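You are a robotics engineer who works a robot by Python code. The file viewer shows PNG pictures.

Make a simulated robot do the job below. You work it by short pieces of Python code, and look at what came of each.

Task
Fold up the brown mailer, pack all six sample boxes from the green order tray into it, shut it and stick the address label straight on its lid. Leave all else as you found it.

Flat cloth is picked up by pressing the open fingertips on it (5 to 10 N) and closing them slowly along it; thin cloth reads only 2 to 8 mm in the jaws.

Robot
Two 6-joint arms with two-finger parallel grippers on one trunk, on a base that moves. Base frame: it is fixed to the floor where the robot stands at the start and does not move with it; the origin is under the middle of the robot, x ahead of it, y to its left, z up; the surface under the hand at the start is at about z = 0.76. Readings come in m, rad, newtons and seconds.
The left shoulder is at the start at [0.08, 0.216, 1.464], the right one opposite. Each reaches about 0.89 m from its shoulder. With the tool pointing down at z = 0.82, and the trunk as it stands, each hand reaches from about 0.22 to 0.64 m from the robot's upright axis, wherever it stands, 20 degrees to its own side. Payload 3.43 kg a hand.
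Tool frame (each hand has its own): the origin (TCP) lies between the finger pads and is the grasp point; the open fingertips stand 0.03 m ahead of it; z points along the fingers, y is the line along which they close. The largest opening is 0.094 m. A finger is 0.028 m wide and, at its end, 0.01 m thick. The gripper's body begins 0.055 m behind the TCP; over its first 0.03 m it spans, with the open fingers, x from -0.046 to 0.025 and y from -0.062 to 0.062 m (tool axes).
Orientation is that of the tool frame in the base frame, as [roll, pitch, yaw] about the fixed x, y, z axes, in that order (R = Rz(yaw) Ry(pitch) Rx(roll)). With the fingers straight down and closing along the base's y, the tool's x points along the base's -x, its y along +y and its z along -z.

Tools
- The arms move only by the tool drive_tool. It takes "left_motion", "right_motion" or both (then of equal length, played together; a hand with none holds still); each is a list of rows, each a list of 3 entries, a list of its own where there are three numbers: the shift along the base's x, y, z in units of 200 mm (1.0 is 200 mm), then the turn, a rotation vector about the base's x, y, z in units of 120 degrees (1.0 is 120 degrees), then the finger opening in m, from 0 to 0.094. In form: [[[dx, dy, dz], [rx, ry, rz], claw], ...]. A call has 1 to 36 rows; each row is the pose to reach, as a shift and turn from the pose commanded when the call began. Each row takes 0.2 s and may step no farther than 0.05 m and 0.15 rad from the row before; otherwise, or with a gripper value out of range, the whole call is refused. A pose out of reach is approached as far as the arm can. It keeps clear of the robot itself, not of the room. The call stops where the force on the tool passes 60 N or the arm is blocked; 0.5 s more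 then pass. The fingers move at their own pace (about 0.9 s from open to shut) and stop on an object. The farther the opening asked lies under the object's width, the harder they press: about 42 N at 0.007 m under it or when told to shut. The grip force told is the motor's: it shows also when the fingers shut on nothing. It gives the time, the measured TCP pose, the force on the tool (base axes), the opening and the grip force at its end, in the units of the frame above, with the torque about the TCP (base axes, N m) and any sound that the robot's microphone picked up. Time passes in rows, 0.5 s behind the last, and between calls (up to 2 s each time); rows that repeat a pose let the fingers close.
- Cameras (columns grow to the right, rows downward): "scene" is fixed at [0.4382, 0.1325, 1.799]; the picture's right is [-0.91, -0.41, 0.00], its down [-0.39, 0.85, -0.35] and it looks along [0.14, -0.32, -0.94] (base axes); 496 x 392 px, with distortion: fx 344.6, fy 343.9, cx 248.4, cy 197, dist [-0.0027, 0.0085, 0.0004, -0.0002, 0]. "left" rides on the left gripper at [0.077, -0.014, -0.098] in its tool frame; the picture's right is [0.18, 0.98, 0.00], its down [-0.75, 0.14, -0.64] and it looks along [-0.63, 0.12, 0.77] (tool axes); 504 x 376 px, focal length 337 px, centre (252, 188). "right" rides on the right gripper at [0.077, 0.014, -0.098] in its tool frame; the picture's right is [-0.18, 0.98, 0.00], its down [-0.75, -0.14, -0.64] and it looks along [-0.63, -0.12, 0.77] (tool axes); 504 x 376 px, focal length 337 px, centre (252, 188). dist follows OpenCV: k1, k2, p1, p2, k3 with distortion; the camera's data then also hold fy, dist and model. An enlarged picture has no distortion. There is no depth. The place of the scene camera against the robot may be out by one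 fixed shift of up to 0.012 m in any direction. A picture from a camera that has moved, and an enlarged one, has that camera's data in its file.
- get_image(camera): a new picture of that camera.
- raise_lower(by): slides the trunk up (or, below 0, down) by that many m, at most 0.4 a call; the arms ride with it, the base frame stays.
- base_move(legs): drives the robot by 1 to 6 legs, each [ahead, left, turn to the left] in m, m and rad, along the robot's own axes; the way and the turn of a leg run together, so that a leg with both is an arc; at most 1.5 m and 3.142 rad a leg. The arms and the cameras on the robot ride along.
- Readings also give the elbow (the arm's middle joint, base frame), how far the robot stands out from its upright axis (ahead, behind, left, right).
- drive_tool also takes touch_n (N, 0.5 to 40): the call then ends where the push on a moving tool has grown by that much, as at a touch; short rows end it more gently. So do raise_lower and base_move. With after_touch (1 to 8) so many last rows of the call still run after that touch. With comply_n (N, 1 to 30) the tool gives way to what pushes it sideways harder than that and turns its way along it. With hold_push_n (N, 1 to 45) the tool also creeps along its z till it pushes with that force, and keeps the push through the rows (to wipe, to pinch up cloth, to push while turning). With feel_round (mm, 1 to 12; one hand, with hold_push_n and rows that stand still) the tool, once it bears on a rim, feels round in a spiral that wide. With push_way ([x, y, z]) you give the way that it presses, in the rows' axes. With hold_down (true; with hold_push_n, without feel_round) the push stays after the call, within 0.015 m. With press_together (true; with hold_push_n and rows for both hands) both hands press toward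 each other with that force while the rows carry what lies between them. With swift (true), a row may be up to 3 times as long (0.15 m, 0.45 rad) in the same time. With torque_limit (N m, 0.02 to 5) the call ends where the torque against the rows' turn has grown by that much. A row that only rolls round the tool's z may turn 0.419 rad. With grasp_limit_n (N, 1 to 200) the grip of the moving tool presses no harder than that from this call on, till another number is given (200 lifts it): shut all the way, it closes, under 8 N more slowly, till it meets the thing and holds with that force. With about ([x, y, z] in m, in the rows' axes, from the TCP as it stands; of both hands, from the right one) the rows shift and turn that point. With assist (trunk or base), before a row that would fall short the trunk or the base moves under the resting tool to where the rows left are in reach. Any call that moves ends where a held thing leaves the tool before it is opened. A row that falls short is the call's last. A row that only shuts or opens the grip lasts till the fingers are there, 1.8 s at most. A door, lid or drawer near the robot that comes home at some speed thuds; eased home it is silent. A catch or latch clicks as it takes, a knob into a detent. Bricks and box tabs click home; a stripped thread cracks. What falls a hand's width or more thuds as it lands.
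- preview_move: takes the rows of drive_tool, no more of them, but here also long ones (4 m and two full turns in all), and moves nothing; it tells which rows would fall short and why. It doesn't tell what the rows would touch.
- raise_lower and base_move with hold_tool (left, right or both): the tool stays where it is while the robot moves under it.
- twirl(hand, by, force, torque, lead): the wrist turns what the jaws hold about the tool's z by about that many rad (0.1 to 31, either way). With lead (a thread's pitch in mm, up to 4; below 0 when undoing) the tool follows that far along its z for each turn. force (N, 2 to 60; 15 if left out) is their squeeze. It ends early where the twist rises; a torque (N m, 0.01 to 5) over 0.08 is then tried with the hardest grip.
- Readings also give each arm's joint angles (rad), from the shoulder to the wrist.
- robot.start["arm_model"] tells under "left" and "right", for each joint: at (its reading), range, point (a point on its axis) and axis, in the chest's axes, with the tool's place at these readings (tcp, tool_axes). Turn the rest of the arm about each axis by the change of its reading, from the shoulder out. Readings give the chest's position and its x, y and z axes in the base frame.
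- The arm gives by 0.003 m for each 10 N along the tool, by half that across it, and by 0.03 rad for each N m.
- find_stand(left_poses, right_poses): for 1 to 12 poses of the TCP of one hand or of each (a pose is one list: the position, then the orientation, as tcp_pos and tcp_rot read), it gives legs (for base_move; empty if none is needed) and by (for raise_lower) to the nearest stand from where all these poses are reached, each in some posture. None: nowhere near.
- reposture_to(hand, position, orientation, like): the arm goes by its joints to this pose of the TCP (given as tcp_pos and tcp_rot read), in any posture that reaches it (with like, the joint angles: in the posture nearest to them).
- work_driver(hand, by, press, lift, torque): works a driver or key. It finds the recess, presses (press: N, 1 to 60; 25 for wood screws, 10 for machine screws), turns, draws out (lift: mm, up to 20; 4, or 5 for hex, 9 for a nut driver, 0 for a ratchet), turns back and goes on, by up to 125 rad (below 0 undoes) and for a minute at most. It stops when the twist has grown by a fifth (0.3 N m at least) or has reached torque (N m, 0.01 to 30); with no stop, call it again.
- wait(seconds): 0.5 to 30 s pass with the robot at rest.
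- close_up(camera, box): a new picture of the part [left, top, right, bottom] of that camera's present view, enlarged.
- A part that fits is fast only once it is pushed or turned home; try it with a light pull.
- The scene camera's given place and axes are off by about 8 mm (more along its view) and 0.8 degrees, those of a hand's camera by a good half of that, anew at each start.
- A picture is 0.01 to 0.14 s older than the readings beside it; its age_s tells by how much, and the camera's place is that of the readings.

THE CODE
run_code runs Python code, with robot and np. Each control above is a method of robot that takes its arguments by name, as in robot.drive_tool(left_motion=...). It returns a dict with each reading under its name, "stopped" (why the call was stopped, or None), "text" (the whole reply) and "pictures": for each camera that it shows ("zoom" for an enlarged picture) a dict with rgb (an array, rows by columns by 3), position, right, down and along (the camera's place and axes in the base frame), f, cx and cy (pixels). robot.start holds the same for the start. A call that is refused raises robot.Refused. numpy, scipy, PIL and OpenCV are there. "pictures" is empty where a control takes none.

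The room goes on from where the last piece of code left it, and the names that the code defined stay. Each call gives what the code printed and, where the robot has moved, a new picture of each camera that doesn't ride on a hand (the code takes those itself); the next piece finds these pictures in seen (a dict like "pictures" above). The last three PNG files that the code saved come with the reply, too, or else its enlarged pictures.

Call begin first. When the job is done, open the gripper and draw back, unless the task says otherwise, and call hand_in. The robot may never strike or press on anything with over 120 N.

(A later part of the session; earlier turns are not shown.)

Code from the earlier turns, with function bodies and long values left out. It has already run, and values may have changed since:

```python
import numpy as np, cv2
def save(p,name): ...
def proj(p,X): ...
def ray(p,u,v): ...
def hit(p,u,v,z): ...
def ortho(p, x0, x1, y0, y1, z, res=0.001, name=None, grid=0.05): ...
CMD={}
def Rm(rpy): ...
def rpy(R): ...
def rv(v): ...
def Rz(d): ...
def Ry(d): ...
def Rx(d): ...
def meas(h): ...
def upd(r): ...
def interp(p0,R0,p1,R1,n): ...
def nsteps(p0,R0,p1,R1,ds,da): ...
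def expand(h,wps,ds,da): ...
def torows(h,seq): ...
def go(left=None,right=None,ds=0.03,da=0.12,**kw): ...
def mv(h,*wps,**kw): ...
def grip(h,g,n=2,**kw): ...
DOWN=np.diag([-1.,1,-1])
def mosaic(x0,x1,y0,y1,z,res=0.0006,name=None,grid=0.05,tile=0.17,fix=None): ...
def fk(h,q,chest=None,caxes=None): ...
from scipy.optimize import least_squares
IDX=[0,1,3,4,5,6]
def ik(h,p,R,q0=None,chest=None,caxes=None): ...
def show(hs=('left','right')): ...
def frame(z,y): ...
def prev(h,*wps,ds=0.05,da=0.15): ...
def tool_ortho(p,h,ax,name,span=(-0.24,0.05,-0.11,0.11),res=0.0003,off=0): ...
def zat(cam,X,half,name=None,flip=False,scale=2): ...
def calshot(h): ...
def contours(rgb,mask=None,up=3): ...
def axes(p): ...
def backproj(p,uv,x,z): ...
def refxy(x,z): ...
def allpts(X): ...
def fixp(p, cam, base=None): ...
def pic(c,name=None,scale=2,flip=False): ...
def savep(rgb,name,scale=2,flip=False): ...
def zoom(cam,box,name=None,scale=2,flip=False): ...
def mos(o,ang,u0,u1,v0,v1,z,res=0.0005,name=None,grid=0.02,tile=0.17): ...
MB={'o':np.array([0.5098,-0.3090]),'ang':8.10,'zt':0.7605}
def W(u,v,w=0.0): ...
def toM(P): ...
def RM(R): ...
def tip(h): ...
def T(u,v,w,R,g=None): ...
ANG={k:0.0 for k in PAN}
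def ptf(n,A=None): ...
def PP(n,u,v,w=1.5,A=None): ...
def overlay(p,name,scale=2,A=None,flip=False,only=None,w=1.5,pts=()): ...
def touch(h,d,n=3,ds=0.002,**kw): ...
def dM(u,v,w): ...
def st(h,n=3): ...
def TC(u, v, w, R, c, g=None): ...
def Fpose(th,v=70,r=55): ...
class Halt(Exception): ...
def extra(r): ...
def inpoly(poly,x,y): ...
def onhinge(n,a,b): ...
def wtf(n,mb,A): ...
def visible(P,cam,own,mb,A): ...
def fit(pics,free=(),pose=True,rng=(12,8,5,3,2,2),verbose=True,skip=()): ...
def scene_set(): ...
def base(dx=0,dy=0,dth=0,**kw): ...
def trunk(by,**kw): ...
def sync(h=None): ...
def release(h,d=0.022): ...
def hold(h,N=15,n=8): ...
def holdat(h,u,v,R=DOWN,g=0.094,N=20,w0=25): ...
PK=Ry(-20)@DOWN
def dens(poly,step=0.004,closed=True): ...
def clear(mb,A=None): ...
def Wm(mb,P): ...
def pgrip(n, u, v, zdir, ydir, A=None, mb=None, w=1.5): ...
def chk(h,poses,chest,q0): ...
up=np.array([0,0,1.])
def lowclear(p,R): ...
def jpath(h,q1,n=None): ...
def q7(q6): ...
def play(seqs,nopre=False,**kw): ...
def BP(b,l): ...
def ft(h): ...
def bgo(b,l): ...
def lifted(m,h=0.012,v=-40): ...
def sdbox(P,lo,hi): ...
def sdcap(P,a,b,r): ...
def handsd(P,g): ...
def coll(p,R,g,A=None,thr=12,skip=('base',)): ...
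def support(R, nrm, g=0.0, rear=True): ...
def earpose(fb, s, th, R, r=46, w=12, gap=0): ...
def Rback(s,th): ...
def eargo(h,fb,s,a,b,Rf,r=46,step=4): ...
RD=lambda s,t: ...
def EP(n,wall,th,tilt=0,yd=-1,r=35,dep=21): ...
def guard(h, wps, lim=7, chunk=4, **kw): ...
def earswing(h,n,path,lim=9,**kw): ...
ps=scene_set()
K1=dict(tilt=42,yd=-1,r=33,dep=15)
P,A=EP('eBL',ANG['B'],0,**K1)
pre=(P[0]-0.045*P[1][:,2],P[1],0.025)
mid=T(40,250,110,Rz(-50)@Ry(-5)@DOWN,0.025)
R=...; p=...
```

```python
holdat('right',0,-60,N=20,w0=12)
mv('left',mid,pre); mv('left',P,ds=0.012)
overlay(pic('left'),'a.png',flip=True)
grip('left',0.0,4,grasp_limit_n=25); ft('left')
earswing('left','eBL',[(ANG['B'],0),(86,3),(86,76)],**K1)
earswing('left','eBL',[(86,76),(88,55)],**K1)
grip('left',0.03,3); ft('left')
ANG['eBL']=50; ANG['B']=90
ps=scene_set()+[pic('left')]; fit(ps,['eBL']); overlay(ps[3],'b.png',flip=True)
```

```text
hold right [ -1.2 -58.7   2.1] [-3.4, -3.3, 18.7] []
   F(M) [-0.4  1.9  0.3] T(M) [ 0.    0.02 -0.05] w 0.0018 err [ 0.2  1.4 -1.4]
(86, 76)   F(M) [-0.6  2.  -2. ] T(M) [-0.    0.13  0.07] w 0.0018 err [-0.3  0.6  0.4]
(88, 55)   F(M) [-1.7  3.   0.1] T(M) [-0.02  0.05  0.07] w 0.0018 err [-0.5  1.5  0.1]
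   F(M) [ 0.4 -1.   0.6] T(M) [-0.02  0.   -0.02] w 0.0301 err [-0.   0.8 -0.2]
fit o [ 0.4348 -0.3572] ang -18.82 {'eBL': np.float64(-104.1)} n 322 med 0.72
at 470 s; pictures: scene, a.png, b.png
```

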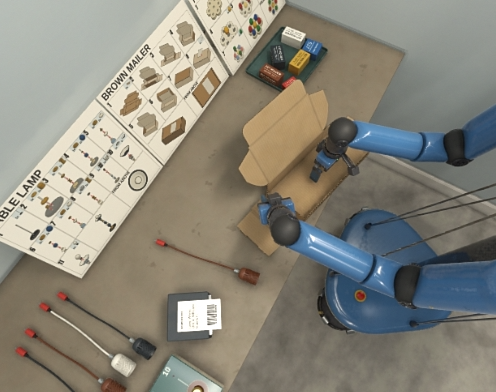

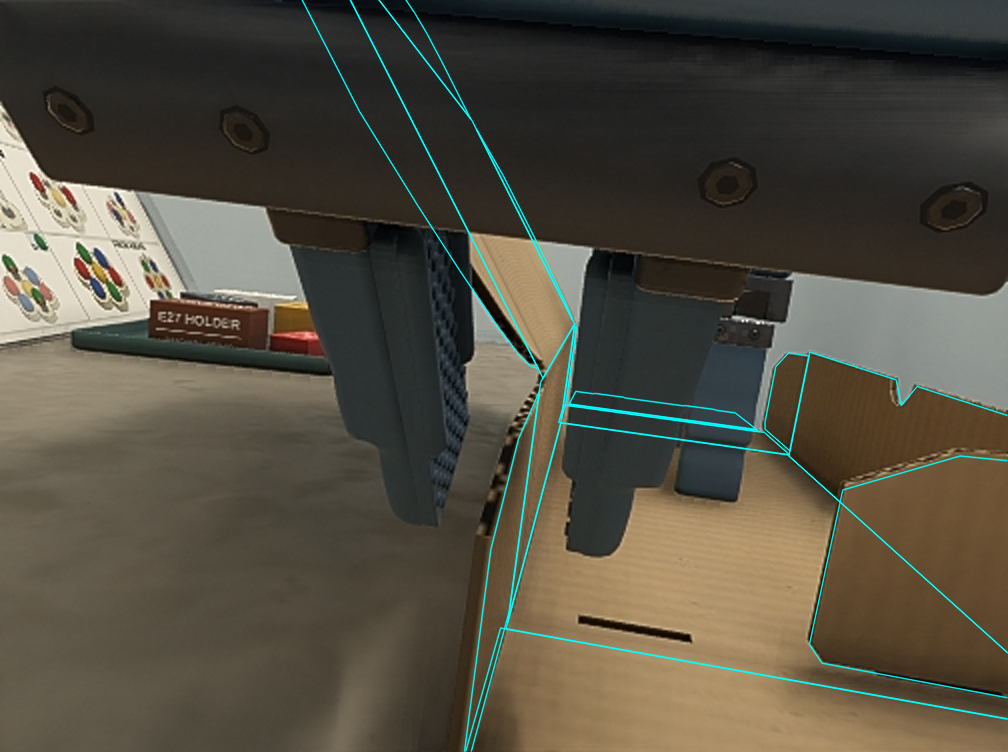

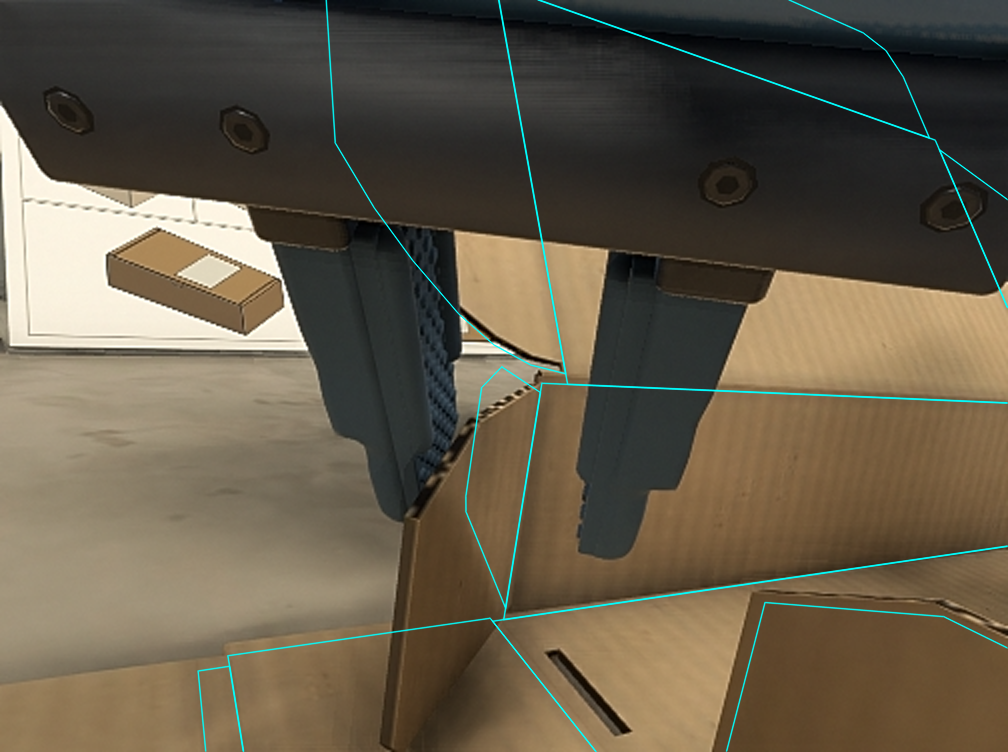

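```python
_ls=least_squares
_fit=fit
def fit(pics,free=(),lim=14,**kw):
    o0,a0,A0=MB['o'].copy(),MB['ang'],dict(ANG)
    _fit(pics,free,verbose=False,**kw)
    bad=[k for k in free if abs(ANG[k]-A0[k])>lim]
    if bad:
        print('fit lost',bad); MB['o'],MB['ang']=o0,a0; ANG.update(A0); _fit(pics,[k for k in free if k not in bad],verbose=False,skip=bad)
    print('fit o',np.round(MB['o'],4),'ang %.2f'%MB['ang'],{k:round(float(ANG[k]),1) for k in free})
def px(p,x,y,scale=2,flip=False):
    H,Wd=p['rgb'].shape[:2]; u=(x+0.5)/scale-0.5; v=(y+0.5)/scale-0.5
    return np.array([Wd-1-u,H-1-v]) if flip else np.array([u,v])
def angfit(free,obs):
    # obs: (pic, panel, u, v, pixel)
    def f(x):
        A=dict(ANG); A.update(zip(free,x)); return np.concatenate([proj(p,W(*PP(n,u,v,1.5,A)))-q for p,n,u,v,q in obs])
    s=_ls(f,[ANG[k] for k in free]); ANG.update(zip(free,map(float,s.x))); print(dict(zip(free,np.round(s.x,1))),'res',np.round(s.fun,1))
MB['o']=np.array([0.431,-0.3549]); MB['ang']=-19.5; ANG['eBL']=45
fit(ps,[],skip=['eBL'])
angfit(['eBL'],[(ps[3],'eBL',124,205,px(ps[3],412,517,flip=True))])
K2=dict(tilt=8,yd=-1,r=39,dep=19)
P,A=EP('eBL',ANG['B'],ANG['eBL'],**K2)
for th in (ANG['eBL'],90,133): 
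    Q,A_=EP('eBL',86,th,**K2); print(coll(*Q,0.003 if th>100 else 0.024,A_,thr=15))
p,R=CMD['left']
path=[(p-0.04*R[:,2],R,0.024),(P[0]-0.04*P[1][:,2],P[1],0.024),P]
for p,R,g in expand('left',path,0.015,0.12): 
    c=coll(p,R,0.024,thr=10)
    if c: print(np.round(toM(p)),c)
```

```text
fit o [ 0.4349 -0.3572] ang -18.82 {}
{'eBL': np.float64(42.5)} res [  4.1 -12.8]
{'eBL:tip': 10, 'eBL:fing': 10}
{'eBL:tip': 10, 'eBL:fing': 10}
{'B:tip': 9, 'B:fing': 9, 'lid:tip': 11, 'lid:fing': 9, 'eBL:tip': 0, 'eBL:fing': 6}
[ 24. 172.  84.] {'eBL:tip': -1}
[ 17. 177.  95.] {'eBL:tip': 5}
at 470 s; pictures: none, as the robot has not moved
```

```python
ps=scene_set(); overlay(ps[0],'a.png'); overlay(ps[1],'b.png'); overlay(pic('right'),'c.png',flip=True)
```

```text
at 470 s; pictures: a.png, b.png, c.png
```

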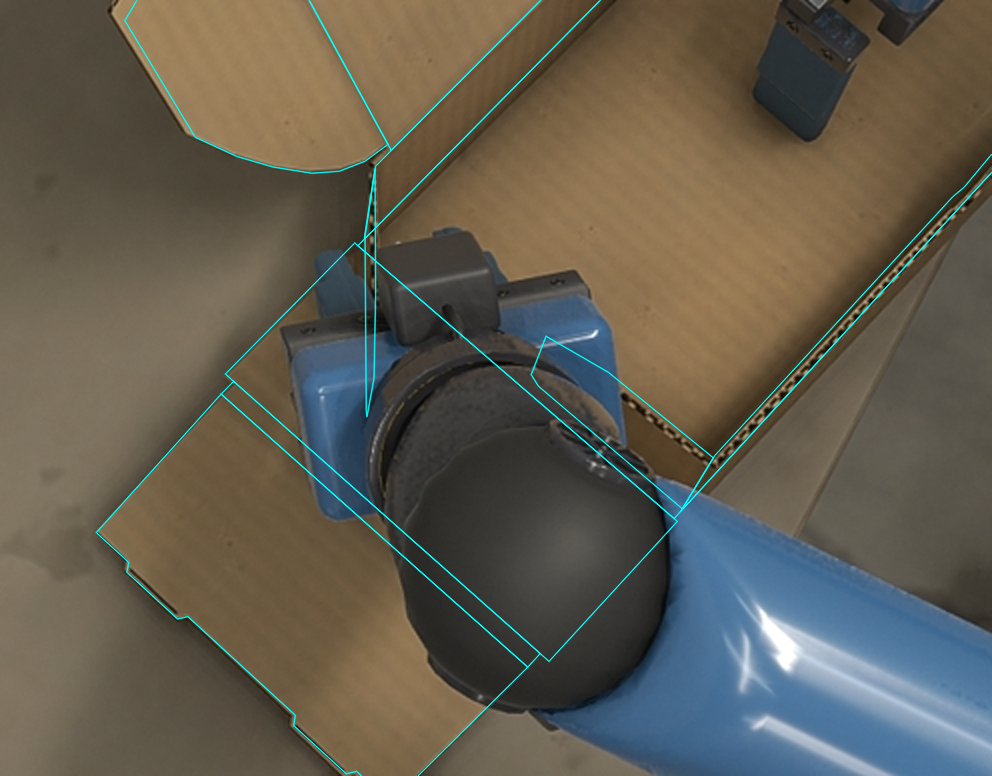

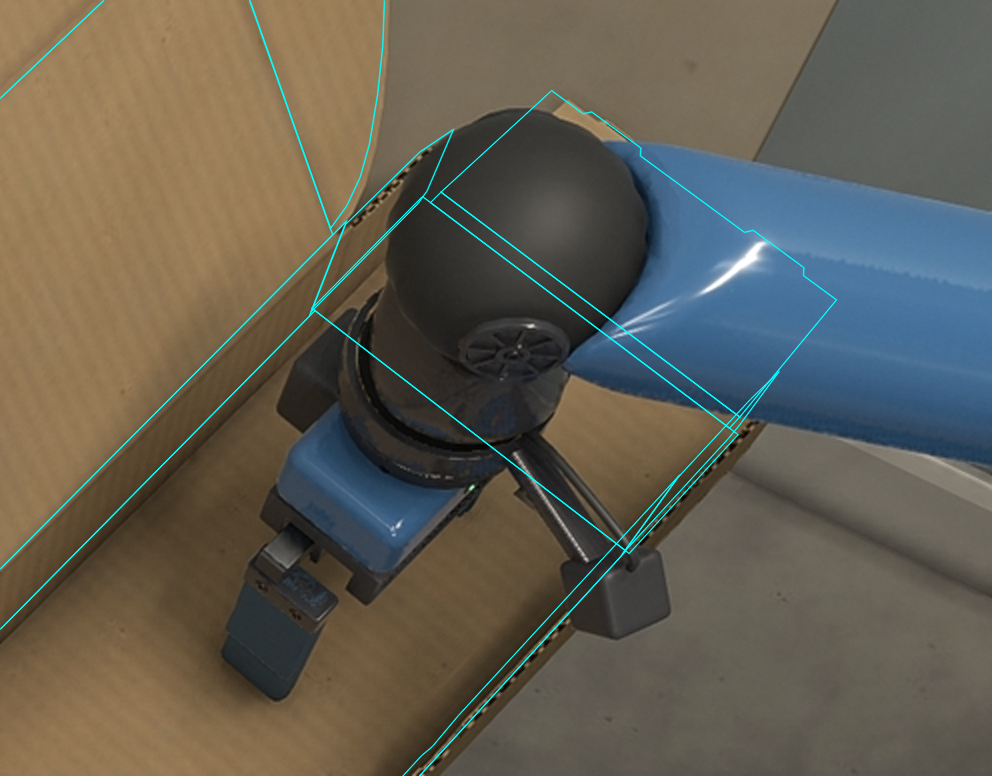

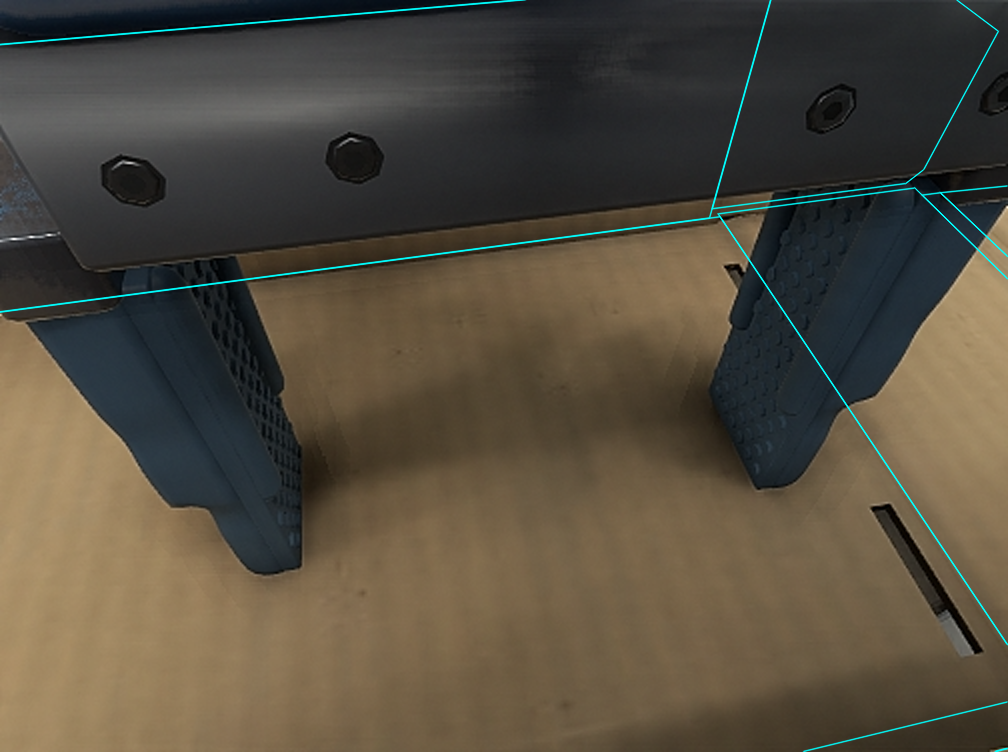

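```python
MB['o']=np.array([0.431,-0.3549]); MB['ang']=-19.5; ANG['B']=88; ANG['lid']=-35
pl=pic('left')
fit(ps+[pic('right')],['B','lid'],skip=['eBL'])
angfit(['eBL'],[(pl,'eBL',124,205,px(pl,412,517,flip=True))])
overlay(pl,'a.png',flip=True); overlay(ps[0],'b.png')
```

```text
fit o [ 0.4321 -0.3548] ang -19.53 {'B': 87.4, 'lid': -35.2}
{'eBL': np.float64(44.2)} res [ 1.9 -7.3]
at 470 s; pictures: a.png, b.png
```

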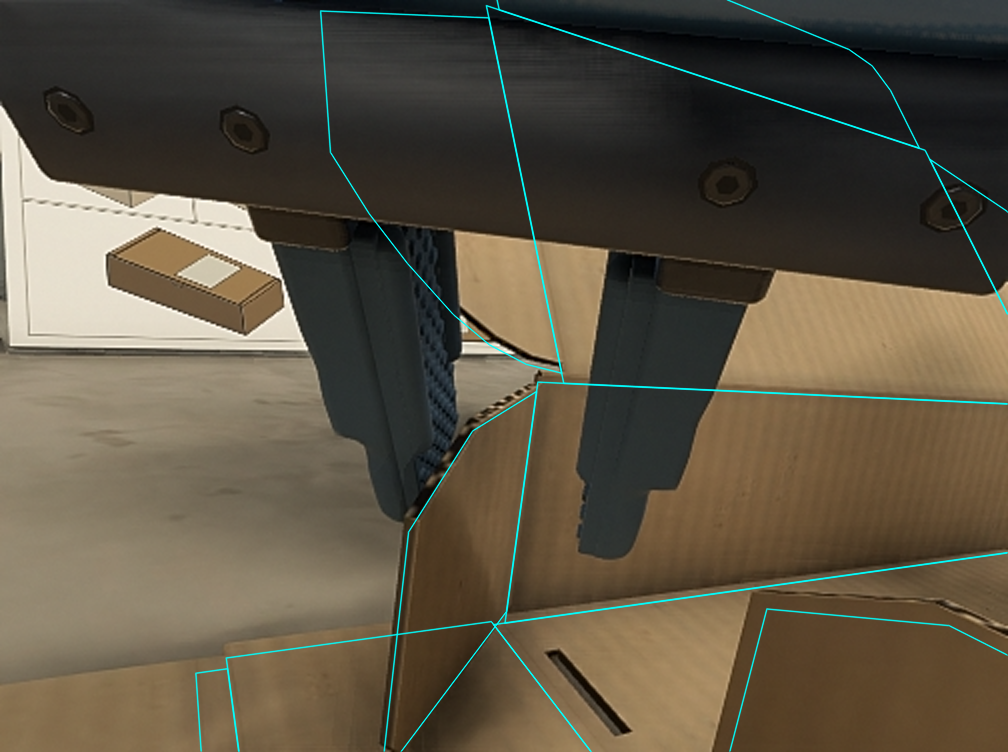

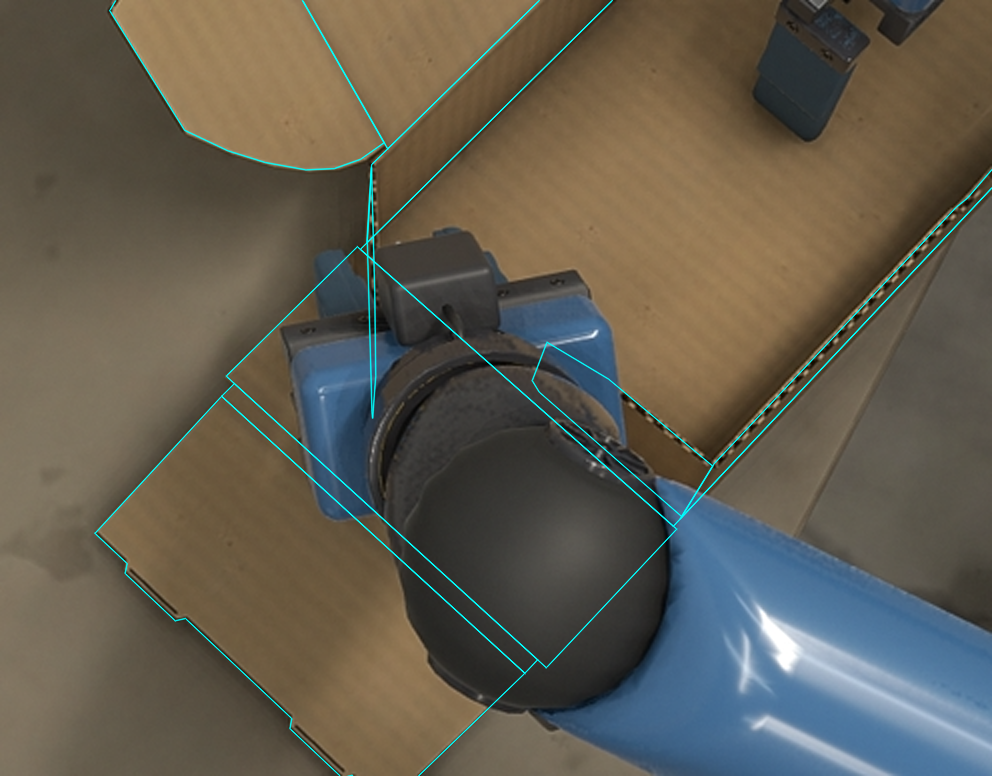

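```python
P1,_=EP('eBL',87,44,**K1); P,A=EP('eBL',87,44,**K2)
mv('left',(P1[0],P1[1],0.024),(P1[0]-0.04*P1[1][:,2],P1[1]),(P[0]-0.04*P[1][:,2],P[1]),P,ds=0.012)
grip('left',0.0,4,grasp_limit_n=25); ft('left')
earswing('left','eBL',[(87,44),(86.5,90),(86.5,135)],**K2)
earswing('left','eBL',[(86.5,135),(87,95),(90,90)],**K2)
grip('left',0.03,3); ft('left')
ANG['eBL']=90; ANG['B']=89
p,R=CMD['left']; mv('left',(p+0.045*up,R))
mv('left',T(-10,190,110,Ry(-10)@DOWN))
ps=scene_set()+[pic('left')]; fit(ps,['eBL','eFL','B','lid']); overlay(ps[3],'a.png',flip=True); savep(ps[3]['rgb'],'b.png',flip=True)
```

```text
F(M) [-1.2 -2.4  2.8] T(M) [ 0.07  0.06 -0.11] w 0.002 err [0.1 0.1 1.9]
(86.5, 135)   F(M) [-0.6  0.1  5.5] T(M) [ 0.09 -0.02  0.02] w 0.002 err [-1.   0.1  0.6]
(90, 90)   F(M) [-1.1 -1.4  3. ] T(M) [ 0.06 -0.03 -0.07] w 0.002 err [0.1 0.2 2.1]
   F(M) [1.2 0.4 0.5] T(M) [ 0.01 -0.03  0.02] w 0.03 err [ 0.4 -0.1  1.5]
fit o [ 0.4321 -0.3547] ang -19.56 {'eBL': 90.1, 'eFL': 88.3, 'B': 89.8, 'lid': -35.1}
at 488 s; pictures: scene, a.png, b.png
```

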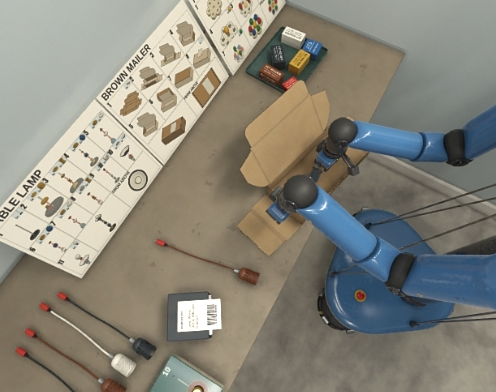

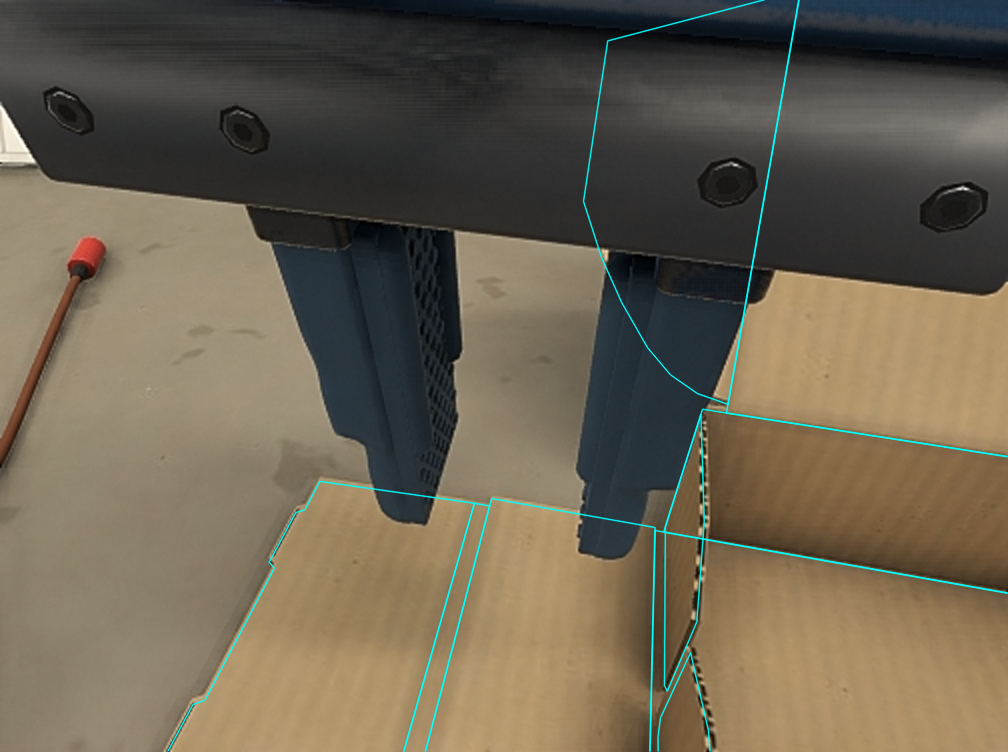

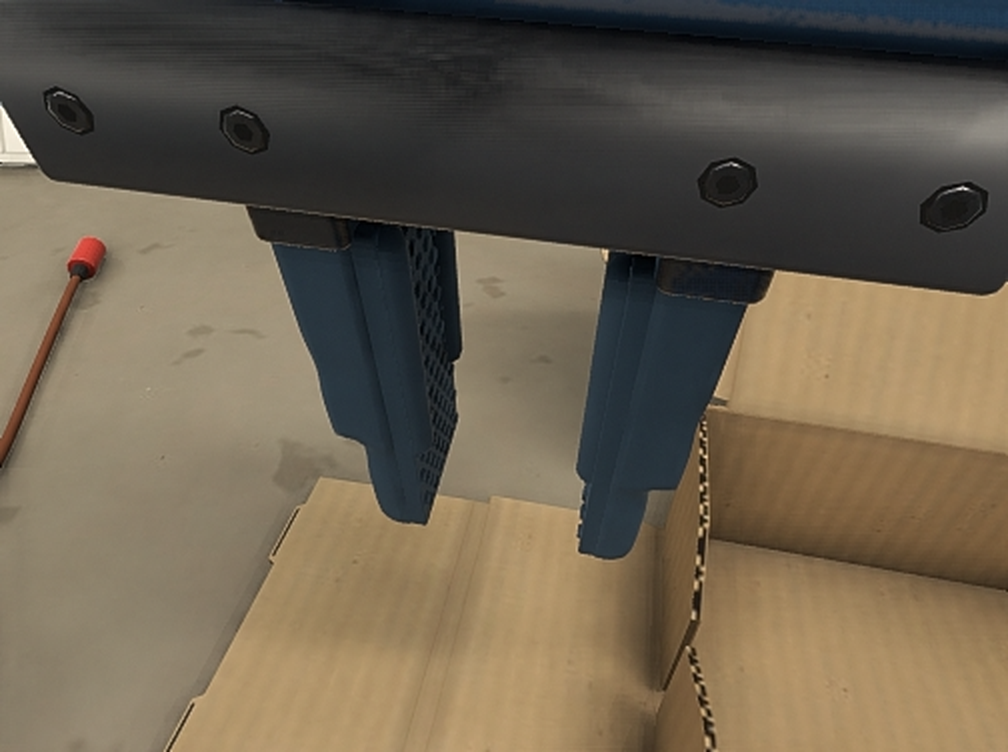

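```python
release('right'); mv('right',T(0,-60,100,Ry(-15)@DOWN,0.03))
base(-0.06,hold_tool='both'); trunk(0.03,hold_tool='both')
mv('right',T(-90,-210,105,Ry(-10)@Rz(-45)@DOWN,0.03))
mv('left',T(0,60,100,DOWN,0.094)); holdat('left',0,60,N=20)
ps=scene_set(); fit(ps,['F','B','lid'])
K0=dict(yd=1)
P,A=EP('eFR',90,0,**K0)
mv('right',(P[0]+0.042*up,P[1],0.03)); mv('right',P,ds=0.012)
overlay(pic('right'),'a.png',flip=True)
grip('right',0.0,4,grasp_limit_n=25); ft('right')
earswing('right','eFR',[(90,0),(86,3),(86,90)],**K0)
earswing('right','eFR',[(86,90),(86,135)],**K0)
earswing('right','eFR',[(86,135),(87,94),(89.5,90)],**K0)
grip('right',0.035,3); ft('right')
ANG['F']=89.5; ANG['eFR']=90
overlay(pic('right'),'b.png',flip=True)
p,R=CMD['right']; mv('right',(p+0.042*up,R))
```

```text
base [-0.0962, -0.3161, -0.002] None []
trunk [-0.0959, -0.3162, 1.3591] None []
   hold left [-0.1 59.8  1.6] [-3.5, 2.1, 19.5] []
fit o [ 0.4321 -0.355 ] ang -19.54 {'F': 89.9, 'B': 89.6, 'lid': -34.9}
   F(M) [-0.6 -3.5  1. ] T(M) [-0.04  0.01  0.03] w 0.0021 err [ 0.4 -0.1  0.8]
(86, 90)   F(M) [2.7 2.3 3.9] T(M) [ 0.02 -0.14 -0.11] w 0.0021 err [1.2 1.  1.5]
(86, 135)   F(M) [2.3 5.8 2.4] T(M) [ 0.07 -0.11 -0.15] w 0.0021 err [0.9 2.1 1. ]
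(89.5, 90)   F(M) [2.9 2.2 2.4] T(M) [ 0.02 -0.13 -0.05] w 0.0021 err [0.9 1.3 1.9]
   F(M) [ 0.8  0.3 -0.4] T(M) [ 0.02  0.02 -0.05] w 0.0349 err [ 1.7 -0.5  0.3]
at 522 s; pictures: scene, a.png, b.png
```

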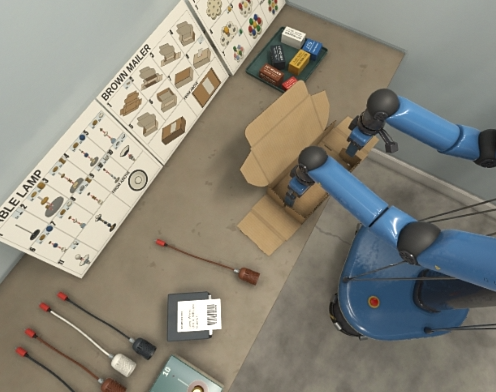

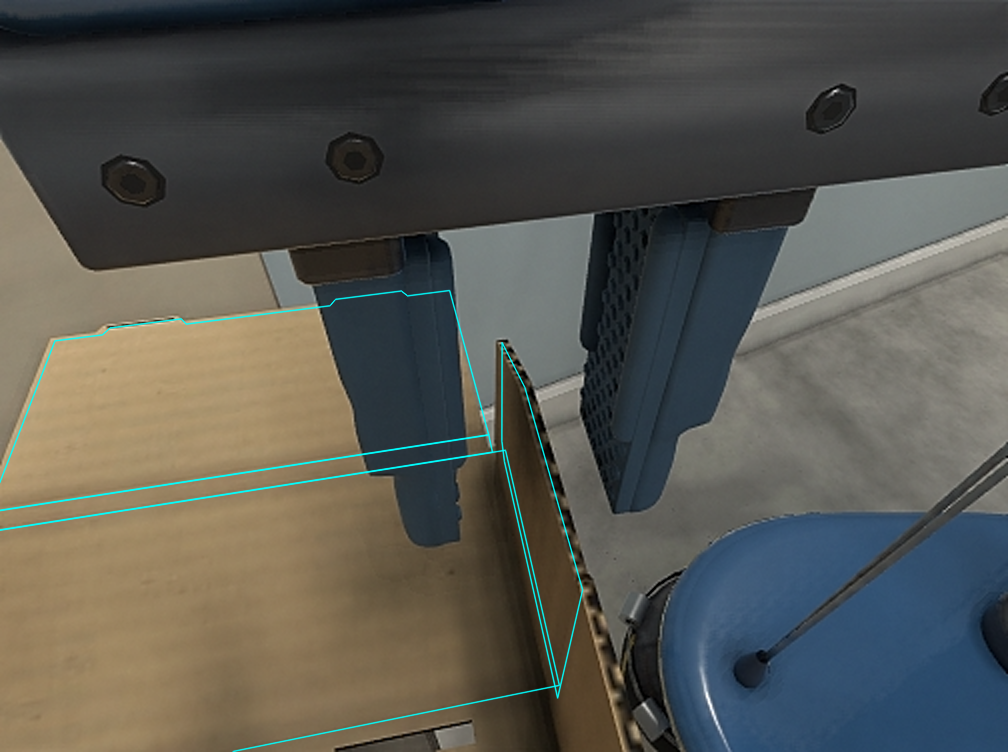

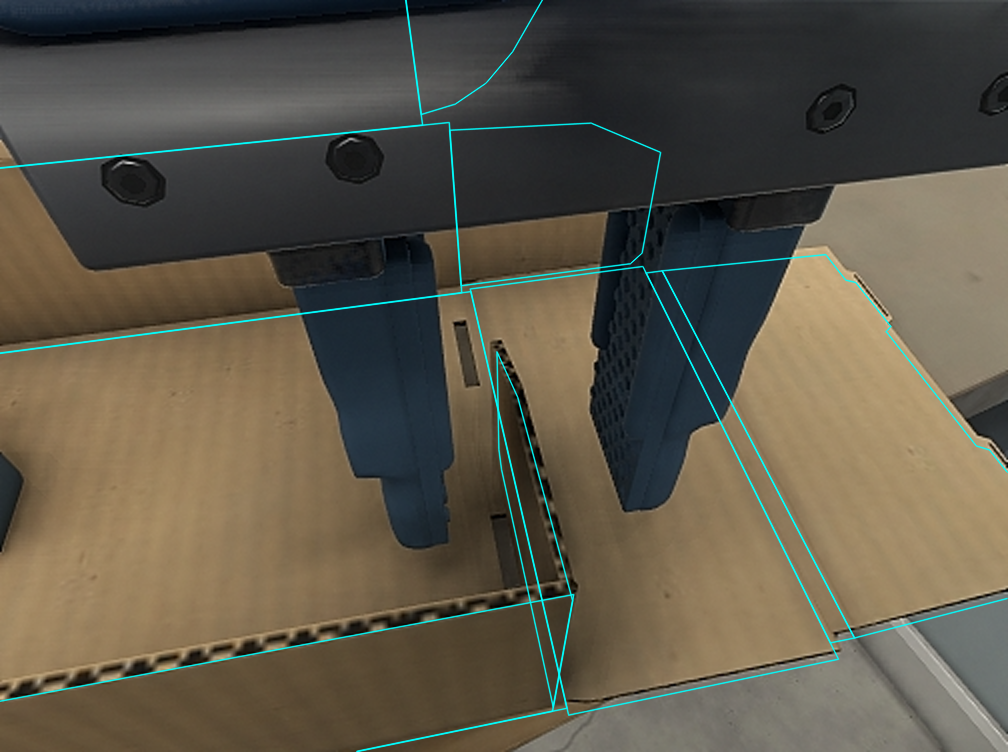

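```python
def pathcheck(h,wps,g=None,thr=8,A=None,ignore=()):
    bad=[]
    for p,R,gg in expand(h,wps,0.012,0.1):
        c={k:v for k,v in coll(p,R,gg if g is None else g,A,thr=thr).items() if k.split(':')[0] not in ignore}
        if c: bad.append((np.round(toM(p+0.03*R[:,2])).tolist(),c))
    for b in bad[:6]: print('  near',b)
    return bad
K1=dict(tilt=42,yd=1,r=33,dep=15); K2=dict(tilt=8,yd=1,r=39,dep=19)
P,A=EP('eBR',ANG['B'],0,**K1)
pre=(P[0]-0.045*P[1][:,2],P[1],0.025)
path=[T(-20,-210,105,Ry(-10)@DOWN,0.025),T(40,-250,100,Rz(50)@Ry(-15)@DOWN,0.025),pre,P]
assert not pathcheck('right',path,ignore=['eBR'])
mv('right',*path[:-1]); mv('right',P,ds=0.012)
grip('right',0.0,4,grasp_limit_n=25); ft('right')
earswing('right','eBR',[(ANG['B'],0),(86,3),(86,76)],**K1)
earswing('right','eBR',[(86,76),(88,45)],**K1)
grip('right',0.026,3); ft('right')
ANG['eBR']=45; ANG['B']=88
overlay(pic('right'),'a.png',flip=True)
P1,_=EP('eBR',88,45,**K1); P,A=EP('eBR',88,45,**K2)
mv('right',(P1[0]-0.04*P1[1][:,2],P1[1]),(P[0]-0.04*P[1][:,2],P[1]),ds=0.012)
overlay(pic('right'),'b.png',flip=True)
```

```text
F(M) [ 2.1 -1.2  0.2] T(M) [ 0.16 -0.13 -0.12] w 0.0019 err [ 0.  -0.5  0. ]
(86, 76)   F(M) [-0.7  2.  -0.6] T(M) [-0.06  0.04  0.15] w 0.0019 err [-0.4  0.2  0.3]
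(88, 45)   F(M) [-0.6  2.2  1.7] T(M) [ 0.08 -0.    0.08] w 0.0019 err [ 0.3 -0.3  0.7]
   F(M) [-0.5 -0.2  0. ] T(M) [-0.01 -0.01  0.  ] w 0.0259 err [ 0.6 -0.5  0.4]
at 539 s; pictures: scene, a.png, b.png
```

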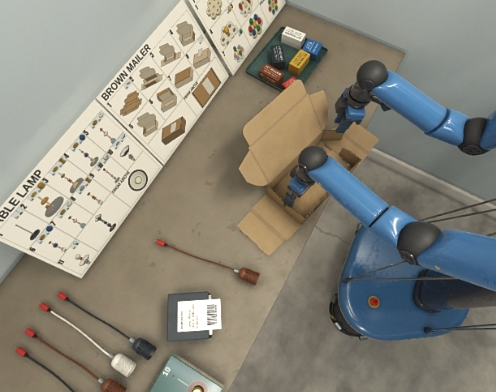

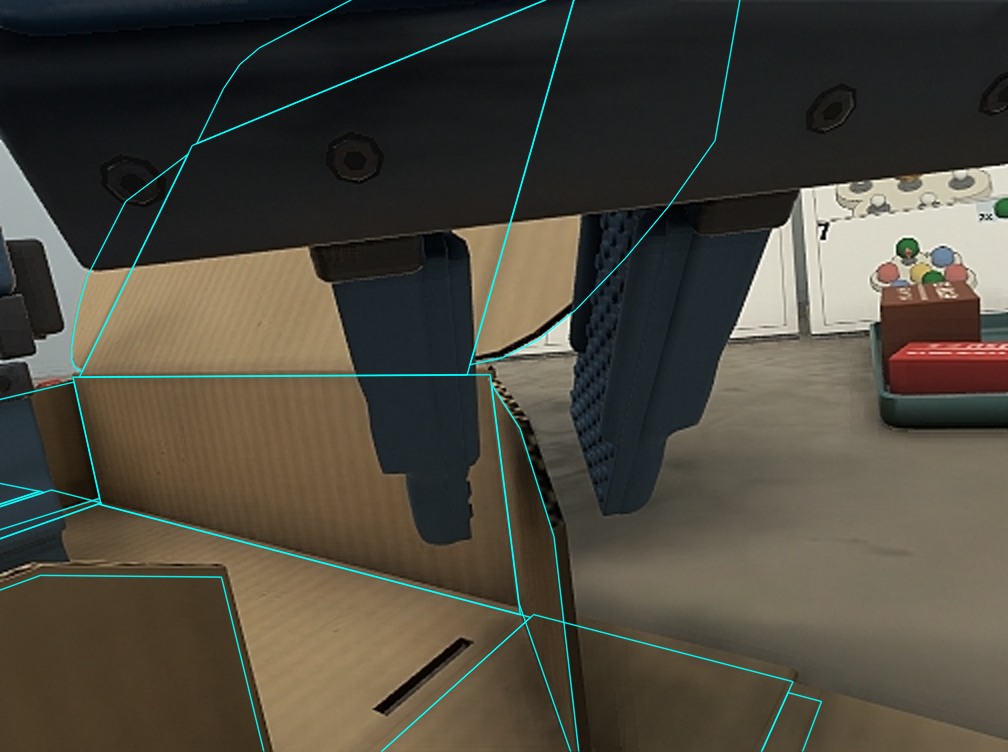

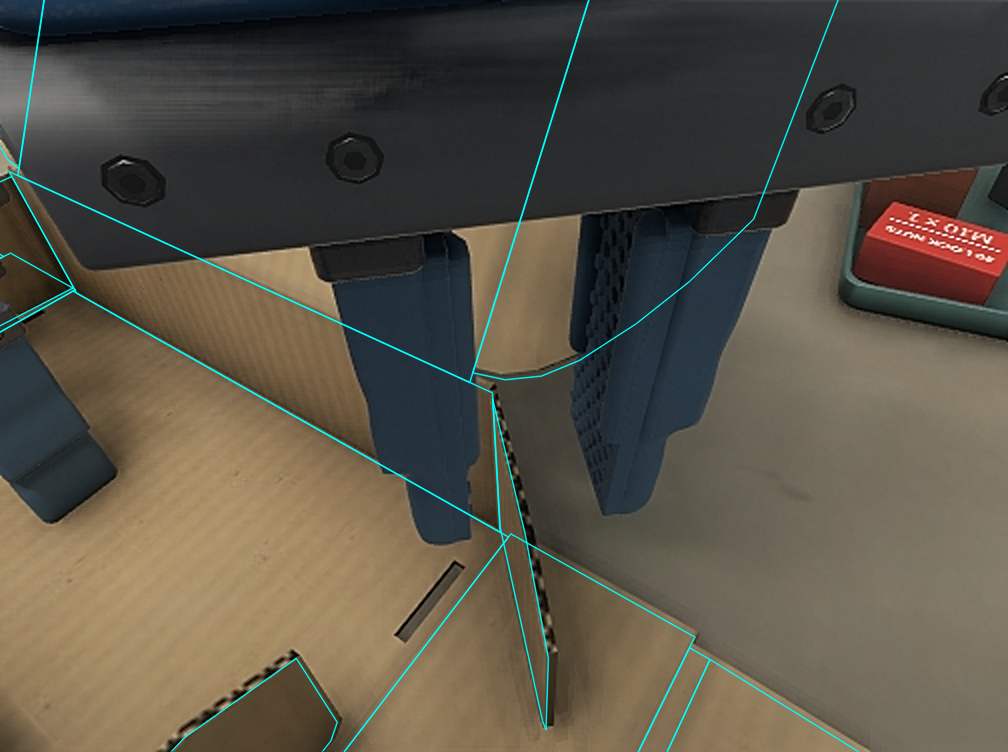

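```python
mv('right',P,ds=0.012)
grip('right',0.0,4,grasp_limit_n=25); ft('right')
earswing('right','eBR',[(88,45),(86.5,90),(86.5,136)],**K2)
earswing('right','eBR',[(86.5,136),(87,95),(90,90)],**K2)
grip('right',0.03,3); ft('right')
ANG['eBR']=90; ANG['B']=89.5
p,R=CMD['right']; mv('right',(p+0.045*up,R))
mv('right',T(-40,-190,105,Ry(-15)@DOWN))
ps=scene_set()+[pic('right')]; fit(ps,['eBR','eFR','B','lid','F']); overlay(ps[3],'a.png',flip=True); savep(ps[3]['rgb'],'b.png',flip=True)
```

```text
F(M) [-1.   1.8  1.9] T(M) [ 0.06 -0.01  0.05] w 0.0019 err [0.6 0.1 0.1]
(86.5, 136)   F(M) [-0.6  4.9 -0.9] T(M) [-0.07  0.13  0.14] w 0.002 err [ 0.2  1.1 -0.6]
(90, 90)   F(M) [-0.8  2.3 -1.7] T(M) [-0.    0.13  0.16] w 0.002 err [-0.4 -0.3  1.2]
   F(M) [-0.1  0.4 -0.8] T(M) [ 0.01  0.01 -0.02] w 0.0299 err [ 0.6 -0.4  1.1]
fit o [ 0.4323 -0.3557] ang -19.71 {'eBR': 89.2, 'eFR': 89.2, 'B': 89.4, 'lid': -35.6, 'F': 90.0}
at 555 s; pictures: scene, a.png, b.png
```

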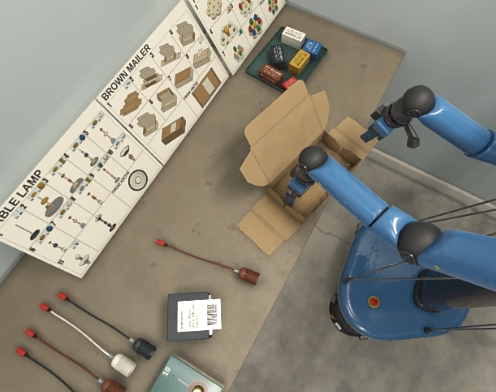

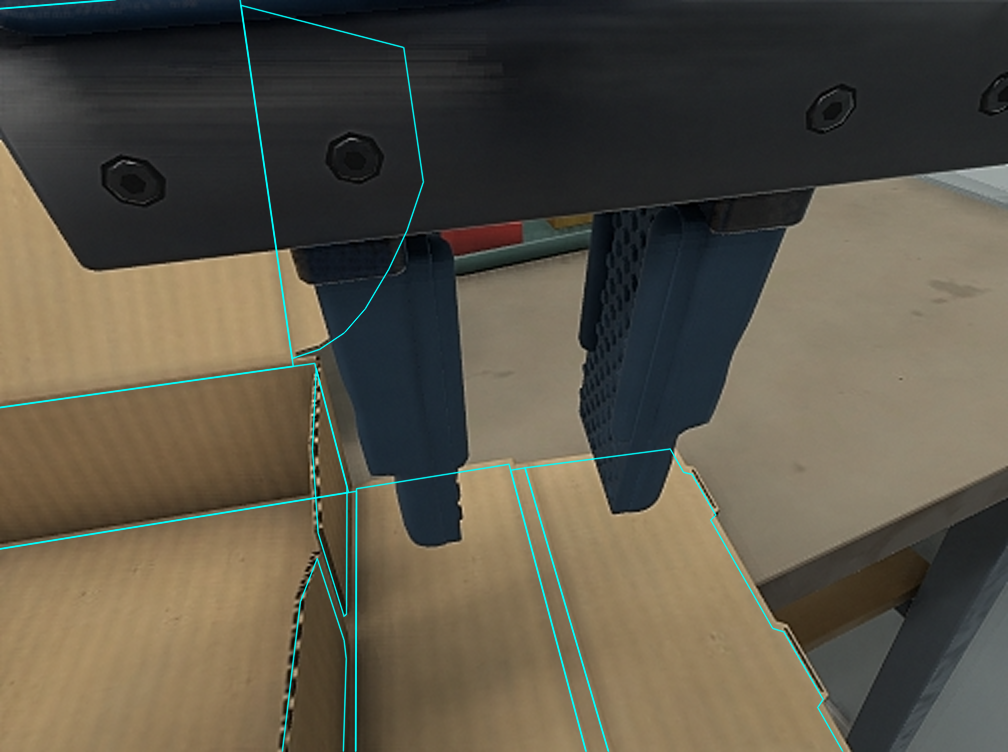

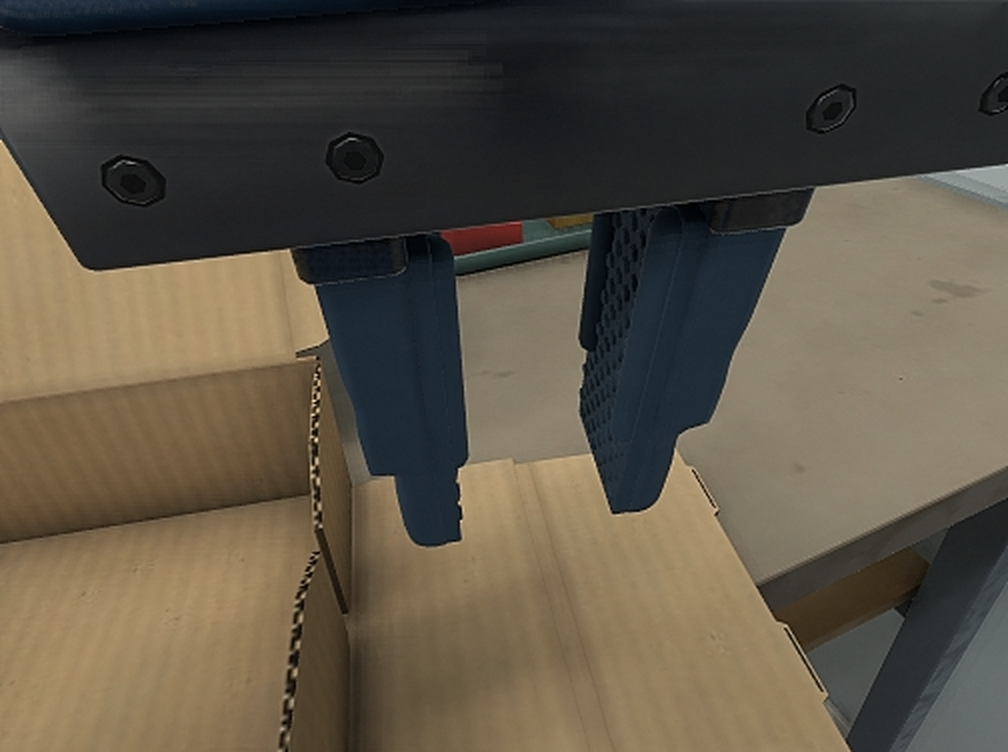

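```python
def SP(s,S,psi,phi,g,r=50,u=0,gap=0,pitch=0):
    n='L' if s>0 else 'R'; A=dict(ANG); T_=min(psi*0.55,90); A.update({'S'+n:S,'T'+n:T_,'I'+n:psi-T_})
    Rp,t=ptf('I'+n,A); c=Rp@np.array([u,s*(213.5+r),0.])+t; nr=-Rp[:,2]
    R=Ry(-pitch)@Rx(-s*phi)@DOWN
    c=c+nr*(gap+4.5*abs(R[:,1]@nr))
    return TC(*c,R,(0,-s*(g*500+5),0),g),A
def edge_u(v):
    # u of the bench edge at given v
    us=np.linspace(-300,200,501); P=np.array([W(u,v) for u in us]); return us[np.argmin(np.abs(P[:,0]-(0.3895+0.094*P[:,1])))]
print([(v,edge_u(v)) for v in (-140,-207,-265,-283,-345,-400)])
release('left'); trunk(0.03,hold_tool='both'); holdat('left',0,60,N=20,w0=12)
for S in (-7,0,15,30,60,85):
    P,A=SP(-1,S,0,float(np.clip(55-max(S-25,0)*0.7,0,55)),0.0,r=56,u=-45)
    if S<0: A['SR']=0
    print(S,np.round(toM(P[0]+0.03*P[1][:,2])),np.round(P[1][:,2],2),coll(P[0],P[1],0,A),round(lowclear(P[0],P[1]),3),np.round(ik('right',P[0],P[1])[0][IDX],2))
```

```text
[(-140, np.float64(-43.0)), (-207, np.float64(-25.0)), (-265, np.float64(-11.0)), (-283, np.float64(-6.0)), (-345, np.float64(10.0)), (-400, np.float64(24.0))]
trunk [-0.0959, -0.3169, 1.3895] None []
   hold left [ 0.9 60.8  3.1] [-4.7, 3.4, 19.6] []
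-7 [ -45. -271.  -23.] [ 0.28  0.77 -0.57] {'IR:tip': 2, 'IR:fing': 0} 0.013 [ 0.77  0.11  1.04  0.84 -1.65 -0.58]
0 [ -45. -272.   -8.] [ 0.28  0.77 -0.57] {'IR:tip': -6, 'IR:fing': 10} 0.029 [ 0.78  0.08  1.13  0.85 -1.69 -0.54]
15 [ -45. -269.   26.] [ 0.28  0.77 -0.57] {'IR:tip': -6, 'IR:fing': 10} 0.062 [ 0.77  0.04  1.3   0.86 -1.77 -0.44]
30 [ -45. -258.   58.] [ 0.26  0.74 -0.62] {'IR:tip': -3, 'IR:fing': 10} 0.076 [ 0.71 -0.02  1.51  0.85 -1.8  -0.3 ]
60 [ -45. -214.  109.] [ 0.17  0.48 -0.86] {'IR:tip': 0, 'IR:fing': 11} 0.097 [ 0.39 -0.09  1.92  0.55 -1.82  0.09]
85 [ -45. -161.  130.] [ 0.08  0.21 -0.97] {'IR:tip': 0, 'IR:fing': 12} 0.124 [ 0.03 -0.02  2.    0.23 -1.9   0.4 ]
at 560 s; pictures: scene
```

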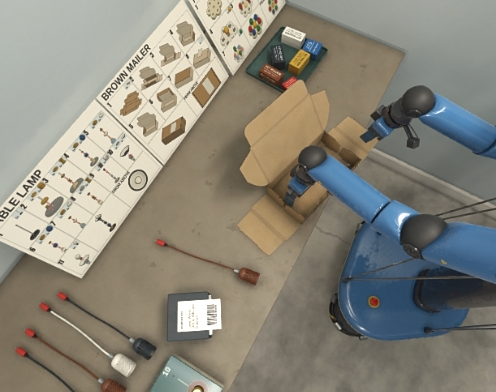

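```python
def phiA(S): return float(np.clip(55-max(S-25,0)*0.7,0,55))
R55=Rx(55)@DOWN
grip('right',0.0,3)
mv('right',T(-40,-290,95,Rx(30)@Ry(-8)@DOWN),T(-42,-310,40,R55),T(-42,-305,-23,R55),ds=0.02)
mv('right',SP(-1,-7,0,55,0.0,r=56,u=-42)[0],ds=0.008); ft('right')
savep(pic('right')['rgb'],'a.png',flip=True)
for a,b in ((-7,15),(15,40),(40,65),(65,85)):
    guard('right',[SP(-1,S,0,phiA(S),0.0,r=56,u=-42+30*np.clip((S-20)/50,0,1))[0] for S in np.linspace(a,b,9)[1:]],lim=6,chunk=8); print(b,end=''); ft('right')
ANG['SR']=80; ANG['TR']=4; ANG['IR']=4
p=pic('right'); overlay(p,'b.png',flip=True); savep(p['rgb'],'c.png',flip=True)
```

```text
F(M) [ 0.9 -0.2 -0.6] T(M) [ 0.01 -0.03  0.02] w 0.0003 err [-0.1 -0.5  0.8]
15   F(M) [-0.4 -1.2  0.4] T(M) [0.01 0.03 0.02] w 0.0003 err [-0.4  0.4 -0. ]
40   F(M) [ 0.4  0.4 -1.5] T(M) [-0.04 -0.    0.01] w 0.0003 err [-0.7 -0.2 -0.2]
65   F(M) [-0.7 -0.2 -0.8] T(M) [-0.01  0.02  0.01] w 0.0003 err [-0.4  1.1  0.4]
85   F(M) [ 0.3 -0.8 -0.4] T(M) [-0.05  0.04  0.04] w 0.0003 err [-0.2 -0.5  0.3]
at 575 s; pictures: scene, a.png, b.png, c.png
```

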